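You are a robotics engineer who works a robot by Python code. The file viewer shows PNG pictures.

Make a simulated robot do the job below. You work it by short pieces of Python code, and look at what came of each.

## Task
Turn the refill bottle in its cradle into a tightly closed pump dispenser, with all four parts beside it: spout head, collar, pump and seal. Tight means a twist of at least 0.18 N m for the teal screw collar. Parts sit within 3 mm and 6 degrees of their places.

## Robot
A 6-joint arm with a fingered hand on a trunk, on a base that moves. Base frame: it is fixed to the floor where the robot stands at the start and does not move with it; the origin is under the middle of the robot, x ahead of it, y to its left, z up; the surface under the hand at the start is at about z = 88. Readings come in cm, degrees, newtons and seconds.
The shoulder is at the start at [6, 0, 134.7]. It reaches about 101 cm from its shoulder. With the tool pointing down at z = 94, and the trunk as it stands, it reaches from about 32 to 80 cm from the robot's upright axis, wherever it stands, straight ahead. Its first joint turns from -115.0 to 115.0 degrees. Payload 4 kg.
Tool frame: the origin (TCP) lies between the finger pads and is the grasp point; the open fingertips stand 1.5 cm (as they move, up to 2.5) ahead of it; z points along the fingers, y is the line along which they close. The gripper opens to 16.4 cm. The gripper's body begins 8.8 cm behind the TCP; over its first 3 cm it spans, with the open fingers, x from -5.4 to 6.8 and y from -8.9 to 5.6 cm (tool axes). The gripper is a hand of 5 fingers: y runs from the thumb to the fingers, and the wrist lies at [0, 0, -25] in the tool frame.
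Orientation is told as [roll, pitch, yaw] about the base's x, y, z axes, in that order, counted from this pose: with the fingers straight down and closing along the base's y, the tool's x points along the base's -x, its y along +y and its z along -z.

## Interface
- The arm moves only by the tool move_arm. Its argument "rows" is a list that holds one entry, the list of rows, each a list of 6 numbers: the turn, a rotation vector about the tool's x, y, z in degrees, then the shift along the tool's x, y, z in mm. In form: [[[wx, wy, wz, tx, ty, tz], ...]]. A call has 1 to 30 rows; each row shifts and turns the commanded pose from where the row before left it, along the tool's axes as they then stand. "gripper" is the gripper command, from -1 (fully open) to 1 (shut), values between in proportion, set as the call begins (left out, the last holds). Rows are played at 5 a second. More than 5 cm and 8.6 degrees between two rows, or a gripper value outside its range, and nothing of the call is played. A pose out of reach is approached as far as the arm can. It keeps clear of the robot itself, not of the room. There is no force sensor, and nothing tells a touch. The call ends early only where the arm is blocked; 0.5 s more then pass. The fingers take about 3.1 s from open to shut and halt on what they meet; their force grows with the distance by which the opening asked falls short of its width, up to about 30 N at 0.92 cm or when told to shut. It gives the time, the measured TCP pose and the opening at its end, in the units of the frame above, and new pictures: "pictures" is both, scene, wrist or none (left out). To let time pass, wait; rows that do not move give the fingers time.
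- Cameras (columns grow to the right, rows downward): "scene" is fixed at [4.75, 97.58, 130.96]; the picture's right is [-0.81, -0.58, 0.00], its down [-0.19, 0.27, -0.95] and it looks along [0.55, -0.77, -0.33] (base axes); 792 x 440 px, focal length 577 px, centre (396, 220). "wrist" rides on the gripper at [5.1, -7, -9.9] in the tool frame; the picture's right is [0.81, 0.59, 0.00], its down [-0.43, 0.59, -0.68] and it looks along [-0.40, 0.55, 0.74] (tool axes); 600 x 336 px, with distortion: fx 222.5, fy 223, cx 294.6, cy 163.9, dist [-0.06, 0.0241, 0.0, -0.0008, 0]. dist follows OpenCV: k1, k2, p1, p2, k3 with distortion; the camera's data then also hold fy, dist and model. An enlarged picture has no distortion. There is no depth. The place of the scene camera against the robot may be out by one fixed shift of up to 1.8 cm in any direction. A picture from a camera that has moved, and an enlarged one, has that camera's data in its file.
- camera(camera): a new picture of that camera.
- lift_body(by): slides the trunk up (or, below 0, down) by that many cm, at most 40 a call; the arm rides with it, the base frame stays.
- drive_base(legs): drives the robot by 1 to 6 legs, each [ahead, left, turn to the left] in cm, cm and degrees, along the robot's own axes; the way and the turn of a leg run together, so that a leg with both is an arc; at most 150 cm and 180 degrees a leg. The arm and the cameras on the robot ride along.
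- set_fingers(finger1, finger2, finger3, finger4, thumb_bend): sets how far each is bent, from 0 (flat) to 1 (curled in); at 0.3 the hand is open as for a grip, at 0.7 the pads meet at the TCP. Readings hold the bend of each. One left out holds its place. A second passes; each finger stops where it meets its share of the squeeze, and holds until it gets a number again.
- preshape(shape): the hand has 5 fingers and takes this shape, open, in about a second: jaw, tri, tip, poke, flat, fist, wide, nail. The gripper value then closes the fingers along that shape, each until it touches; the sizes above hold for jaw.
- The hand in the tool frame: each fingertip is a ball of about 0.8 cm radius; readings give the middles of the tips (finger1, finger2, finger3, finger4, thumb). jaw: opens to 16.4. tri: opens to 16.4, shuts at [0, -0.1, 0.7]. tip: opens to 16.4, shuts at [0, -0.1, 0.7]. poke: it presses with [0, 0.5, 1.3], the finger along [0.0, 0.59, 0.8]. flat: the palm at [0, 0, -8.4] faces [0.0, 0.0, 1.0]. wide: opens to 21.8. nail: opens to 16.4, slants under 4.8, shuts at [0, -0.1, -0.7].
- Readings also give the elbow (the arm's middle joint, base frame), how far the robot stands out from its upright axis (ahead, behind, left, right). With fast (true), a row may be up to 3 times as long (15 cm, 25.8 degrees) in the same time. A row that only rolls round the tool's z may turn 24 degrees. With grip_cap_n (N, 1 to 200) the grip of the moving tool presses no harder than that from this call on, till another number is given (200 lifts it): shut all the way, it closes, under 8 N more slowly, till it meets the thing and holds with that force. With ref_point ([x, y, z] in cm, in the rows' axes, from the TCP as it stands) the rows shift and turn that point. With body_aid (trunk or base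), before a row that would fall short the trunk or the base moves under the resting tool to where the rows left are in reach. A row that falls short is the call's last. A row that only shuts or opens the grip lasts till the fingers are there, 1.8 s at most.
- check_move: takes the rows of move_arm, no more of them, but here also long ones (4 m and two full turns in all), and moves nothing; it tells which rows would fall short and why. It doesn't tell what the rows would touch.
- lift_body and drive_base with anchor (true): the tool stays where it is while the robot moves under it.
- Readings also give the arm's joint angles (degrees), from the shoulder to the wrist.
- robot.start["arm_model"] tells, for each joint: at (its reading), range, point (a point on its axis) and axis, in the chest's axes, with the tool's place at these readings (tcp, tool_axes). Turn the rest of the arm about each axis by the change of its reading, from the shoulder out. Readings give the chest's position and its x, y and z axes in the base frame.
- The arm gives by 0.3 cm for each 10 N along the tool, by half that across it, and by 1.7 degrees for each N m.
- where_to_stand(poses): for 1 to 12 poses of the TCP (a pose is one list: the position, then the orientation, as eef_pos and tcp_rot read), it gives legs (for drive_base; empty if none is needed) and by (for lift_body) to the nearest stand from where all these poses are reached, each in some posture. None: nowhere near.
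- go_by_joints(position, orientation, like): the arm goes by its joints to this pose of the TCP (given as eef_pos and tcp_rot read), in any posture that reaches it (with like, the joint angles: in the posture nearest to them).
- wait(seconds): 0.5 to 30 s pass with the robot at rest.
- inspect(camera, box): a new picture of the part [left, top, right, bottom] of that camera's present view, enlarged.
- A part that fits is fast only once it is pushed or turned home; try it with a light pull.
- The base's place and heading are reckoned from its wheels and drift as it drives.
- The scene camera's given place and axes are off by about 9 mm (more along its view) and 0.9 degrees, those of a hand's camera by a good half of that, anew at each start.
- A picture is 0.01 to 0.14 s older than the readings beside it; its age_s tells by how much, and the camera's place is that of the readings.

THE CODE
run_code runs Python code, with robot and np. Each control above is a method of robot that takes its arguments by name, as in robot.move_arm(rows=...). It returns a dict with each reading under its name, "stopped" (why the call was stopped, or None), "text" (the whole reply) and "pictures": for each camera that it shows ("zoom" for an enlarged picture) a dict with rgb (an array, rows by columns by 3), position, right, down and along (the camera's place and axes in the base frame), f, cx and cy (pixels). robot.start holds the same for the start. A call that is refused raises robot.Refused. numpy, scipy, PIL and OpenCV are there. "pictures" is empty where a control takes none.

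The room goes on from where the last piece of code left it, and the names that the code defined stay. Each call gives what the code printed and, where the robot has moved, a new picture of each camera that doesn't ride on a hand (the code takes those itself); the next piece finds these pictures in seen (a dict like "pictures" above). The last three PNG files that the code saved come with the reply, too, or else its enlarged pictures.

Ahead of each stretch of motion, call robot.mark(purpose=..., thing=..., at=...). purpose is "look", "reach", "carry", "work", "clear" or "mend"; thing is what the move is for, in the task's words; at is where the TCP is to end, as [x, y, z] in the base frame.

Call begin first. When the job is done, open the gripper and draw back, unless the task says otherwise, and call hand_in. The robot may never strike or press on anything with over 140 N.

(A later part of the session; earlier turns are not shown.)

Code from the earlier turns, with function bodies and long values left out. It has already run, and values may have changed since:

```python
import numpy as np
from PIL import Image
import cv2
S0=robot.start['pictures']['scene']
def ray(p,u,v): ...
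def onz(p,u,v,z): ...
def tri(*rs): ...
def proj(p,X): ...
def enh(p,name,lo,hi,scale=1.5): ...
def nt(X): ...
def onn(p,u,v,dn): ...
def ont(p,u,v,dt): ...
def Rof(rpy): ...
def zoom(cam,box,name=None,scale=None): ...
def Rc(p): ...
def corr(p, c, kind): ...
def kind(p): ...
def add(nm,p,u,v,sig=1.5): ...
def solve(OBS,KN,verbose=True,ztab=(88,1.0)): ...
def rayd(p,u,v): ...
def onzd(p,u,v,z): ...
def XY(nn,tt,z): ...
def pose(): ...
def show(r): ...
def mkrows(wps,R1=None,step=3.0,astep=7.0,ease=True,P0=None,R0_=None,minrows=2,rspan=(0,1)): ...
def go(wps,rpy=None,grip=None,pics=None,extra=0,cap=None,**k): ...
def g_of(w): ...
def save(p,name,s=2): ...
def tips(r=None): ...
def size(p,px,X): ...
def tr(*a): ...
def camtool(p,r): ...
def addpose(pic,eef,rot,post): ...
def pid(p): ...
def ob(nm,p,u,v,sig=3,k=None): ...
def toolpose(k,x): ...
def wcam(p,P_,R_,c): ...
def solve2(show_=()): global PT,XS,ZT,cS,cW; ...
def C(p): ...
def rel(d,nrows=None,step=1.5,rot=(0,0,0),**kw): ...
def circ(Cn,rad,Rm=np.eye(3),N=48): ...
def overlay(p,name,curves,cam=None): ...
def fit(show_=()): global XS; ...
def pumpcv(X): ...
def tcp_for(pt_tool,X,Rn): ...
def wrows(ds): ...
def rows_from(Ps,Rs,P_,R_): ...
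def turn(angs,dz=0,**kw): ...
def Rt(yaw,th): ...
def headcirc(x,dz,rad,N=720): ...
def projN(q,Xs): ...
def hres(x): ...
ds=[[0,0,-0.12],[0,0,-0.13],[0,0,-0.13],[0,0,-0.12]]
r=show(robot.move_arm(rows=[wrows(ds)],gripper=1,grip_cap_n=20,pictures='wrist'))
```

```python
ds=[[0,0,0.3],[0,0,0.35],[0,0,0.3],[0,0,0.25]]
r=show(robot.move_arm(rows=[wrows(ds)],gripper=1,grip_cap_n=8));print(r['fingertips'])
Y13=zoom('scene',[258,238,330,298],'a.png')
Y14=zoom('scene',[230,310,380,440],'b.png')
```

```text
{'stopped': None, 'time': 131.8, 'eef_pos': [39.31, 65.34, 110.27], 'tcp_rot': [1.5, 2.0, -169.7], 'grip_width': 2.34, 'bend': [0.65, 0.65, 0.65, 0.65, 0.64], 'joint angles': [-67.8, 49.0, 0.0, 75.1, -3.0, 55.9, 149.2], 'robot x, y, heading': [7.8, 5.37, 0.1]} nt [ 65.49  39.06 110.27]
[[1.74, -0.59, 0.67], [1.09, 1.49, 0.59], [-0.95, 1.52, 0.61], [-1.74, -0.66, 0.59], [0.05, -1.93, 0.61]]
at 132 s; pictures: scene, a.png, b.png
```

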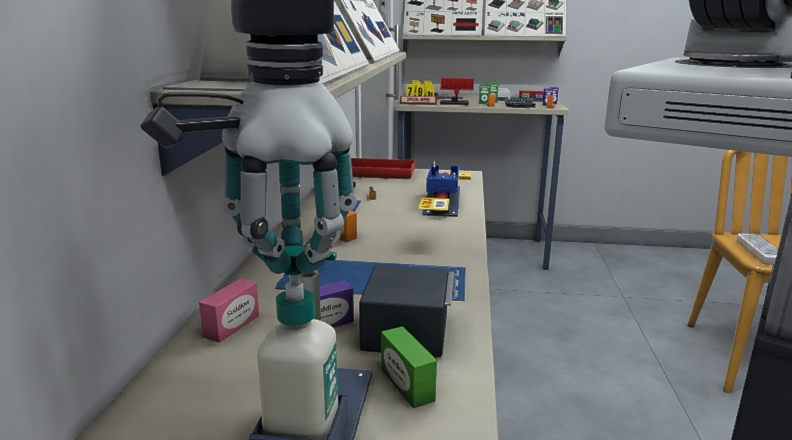

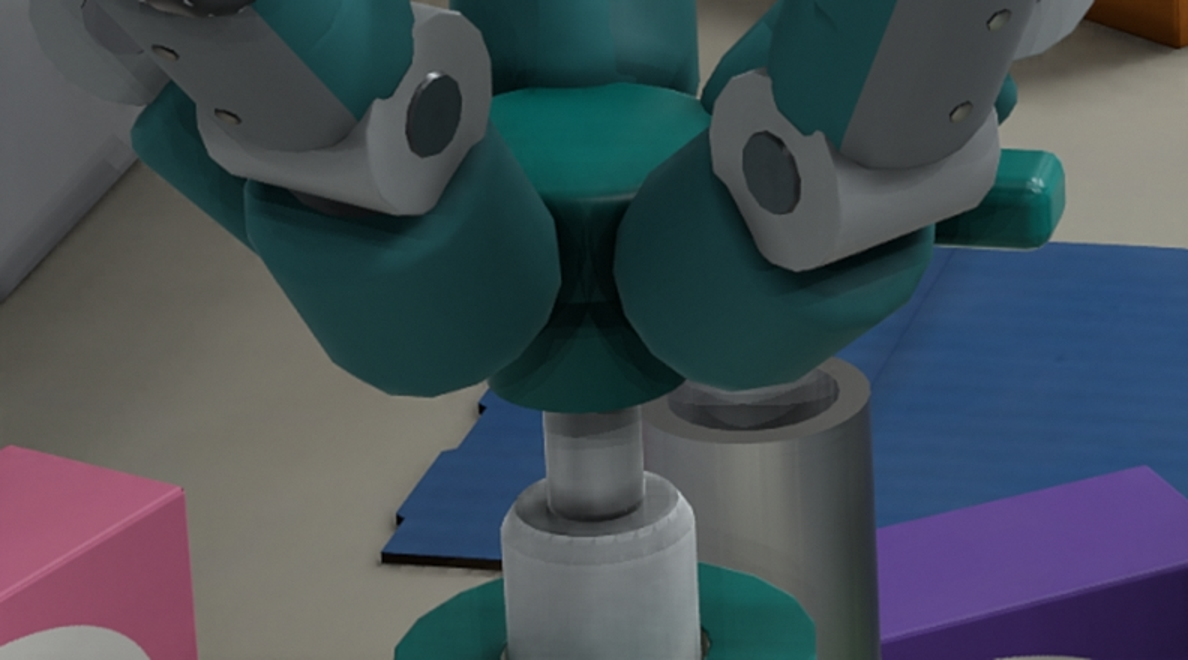

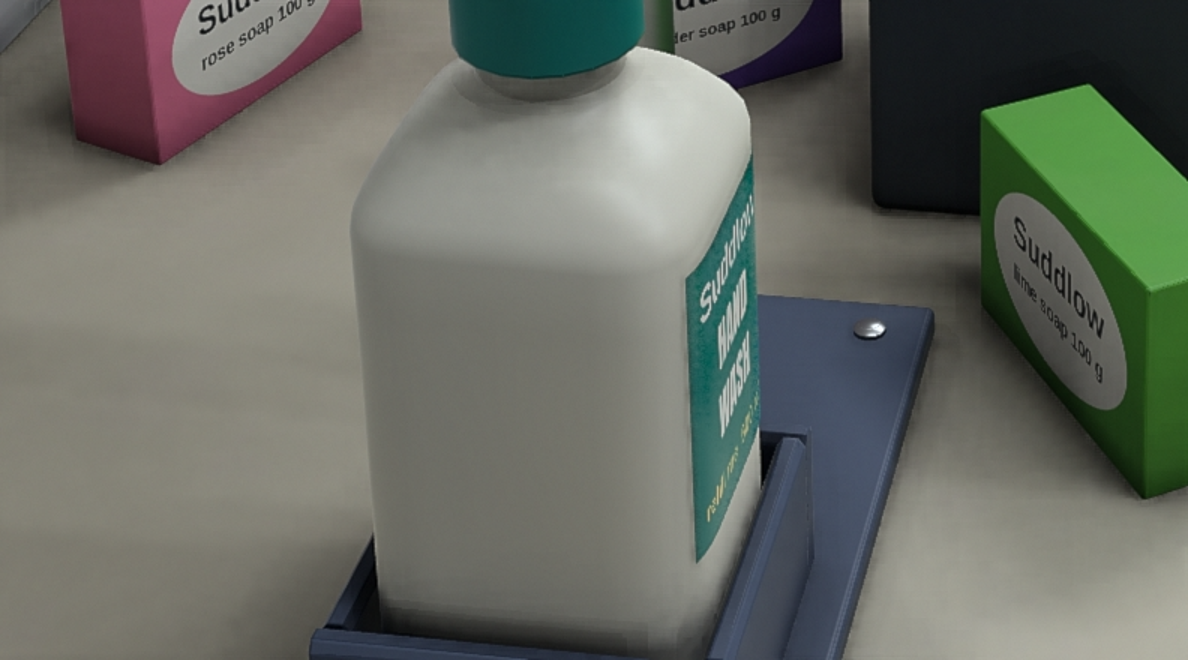

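```python
r=show(robot.move_arm(rows=[wrows([[0,0,-0.15],[0,0,-0.15]])]))
robot.mark(purpose='clear',thing='spout head',at=[float(x) for x in XY(56,37,122)])
r=show(robot.move_arm(rows=[[[0]*6]],gripper=g_of(4.6)))
P_,R_=pose()
r=go([P_+[0,0,4],XY(63.5,38.7,118.5),XY(56,37,122)],grip=-1,step=2.0,pics='wrist')
FZ=zoom('scene',[245,235,350,340],'a.png')
FZ2=zoom('scene',[180,150,510,440],'b.png')
save(r['pictures']['wrist'],'c.png');
```

```text
{'stopped': None, 'time': 132.7, 'eef_pos': [39.37, 65.46, 109.88], 'tcp_rot': [1.4, 2.1, -169.7], 'grip_width': 2.34, 'bend': [0.65, 0.65, 0.65, 0.65, 0.64], 'joint angles': [-67.8, 49.3, 0.0, 75.0, -3.0, 55.7, 149.3], 'robot x, y, heading': [7.8, 5.36, 0.1]} nt [ 65.6   39.14 109.88]
{'stopped': None, 'time': 134.0, 'eef_pos': [39.33, 65.41, 109.77], 'tcp_rot': [1.5, 2.0, -169.8], 'grip_width': 4.64, 'bend': [0.59, 0.59, 0.59, 0.59, 0.59], 'joint angles': [-67.8, 49.4, 0.0, 75.0, -3.0, 55.6, 149.3], 'robot x, y, heading': [7.8, 5.36, 0.1]} nt [ 65.54  39.11 109.77]
{'stopped': None, 'time': 136.9, 'eef_pos': [31.76, 58.97, 122.17], 'tcp_rot': [1.5, 2.0, -169.8], 'grip_width': 16.37, 'bend': [0.3, 0.3, 0.3, 0.3, 0.3], 'joint angles': [-72.4, 27.0, 0.0, 93.3, -2.9, 59.8, 153.7], 'robot x, y, heading': [7.8, 5.36, 0.1]} nt [ 55.83  37.01 122.17]
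at 137 s; pictures: scene, a.png, b.png, c.png
```

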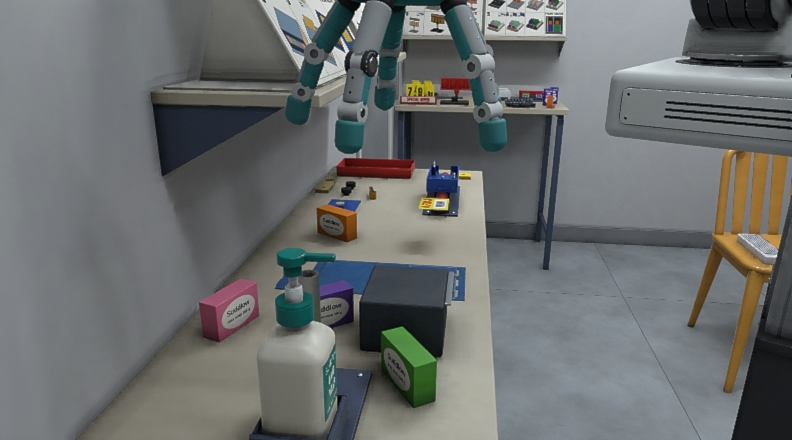

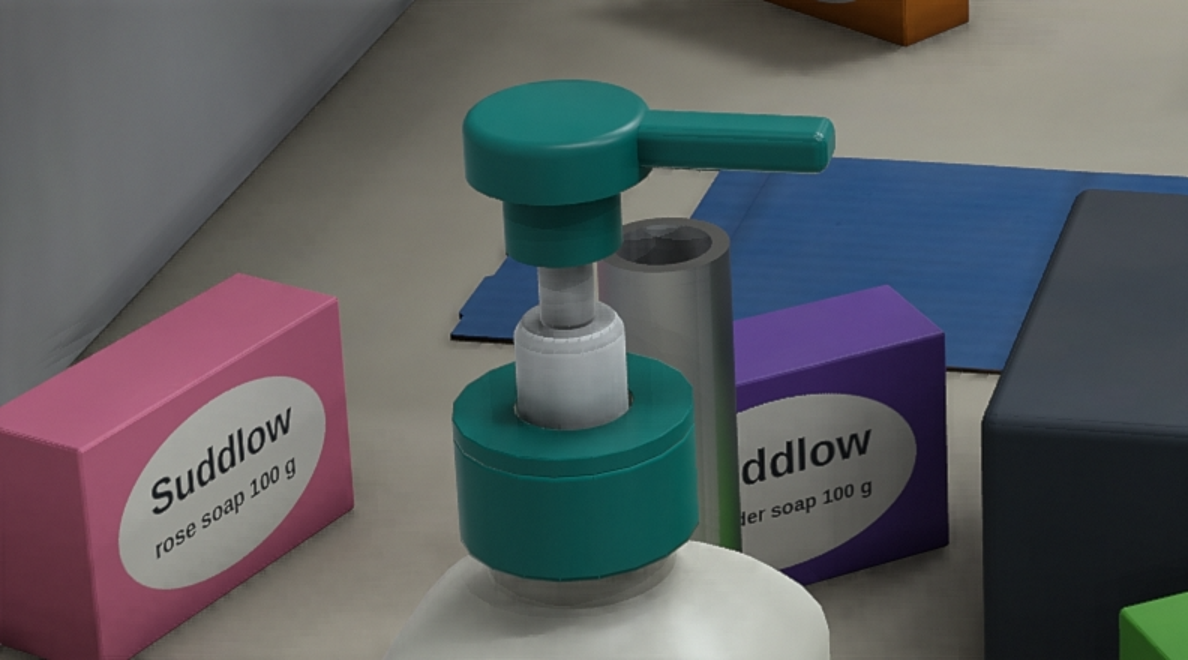

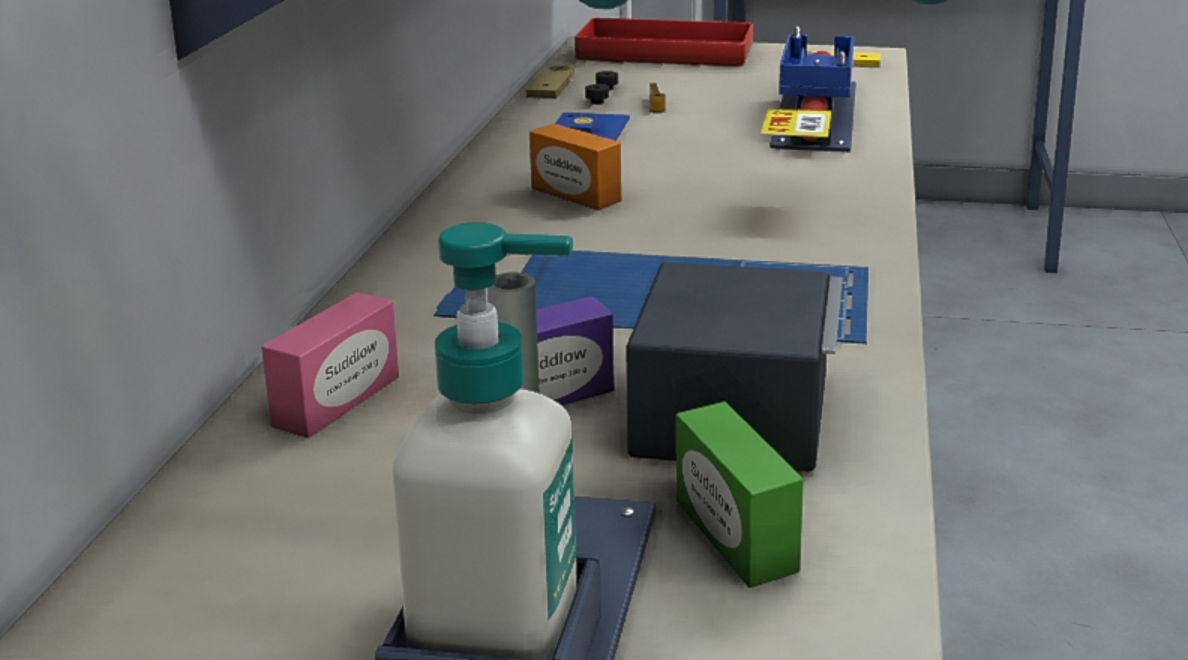

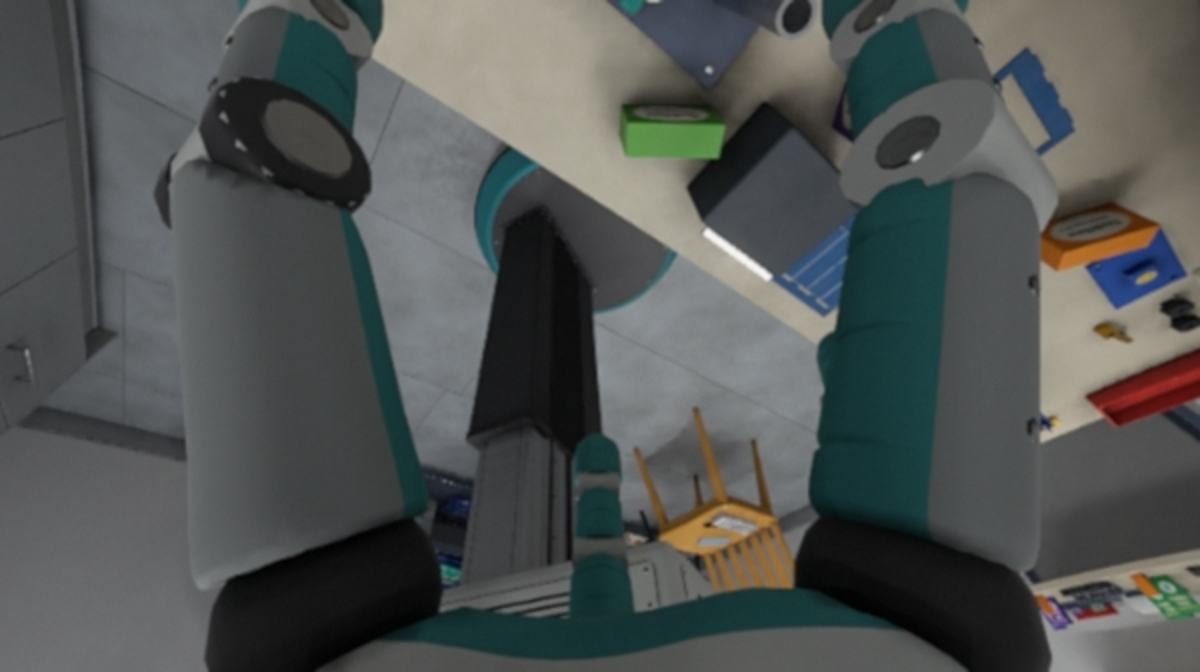

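```python
now=robot.camera(camera='scene')['pictures']['scene']['rgb'].astype(float);b=S0['rgb'].astype(float)
now*=np.median(b[250:440,500:650])/np.median(now[250:440,500:650])
dif=np.abs(cv2.GaussianBlur(now,(0,0),0.8)-cv2.GaussianBlur(b,(0,0),0.8)).max(2)
Image.fromarray(np.clip(dif*4,0,255).astype(np.uint8)).resize((1188,660)).save('a.png')
```

```text
at 137 s; pictures: a.png
```

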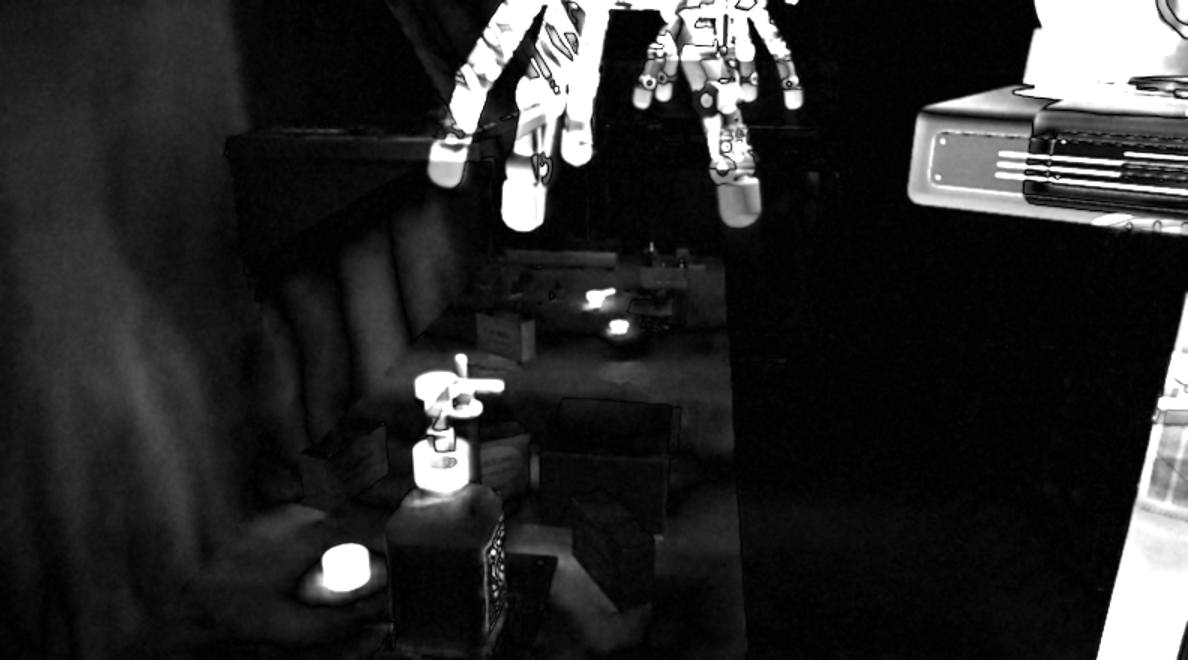

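Request:
hand_in()

```text
Handed in.
```

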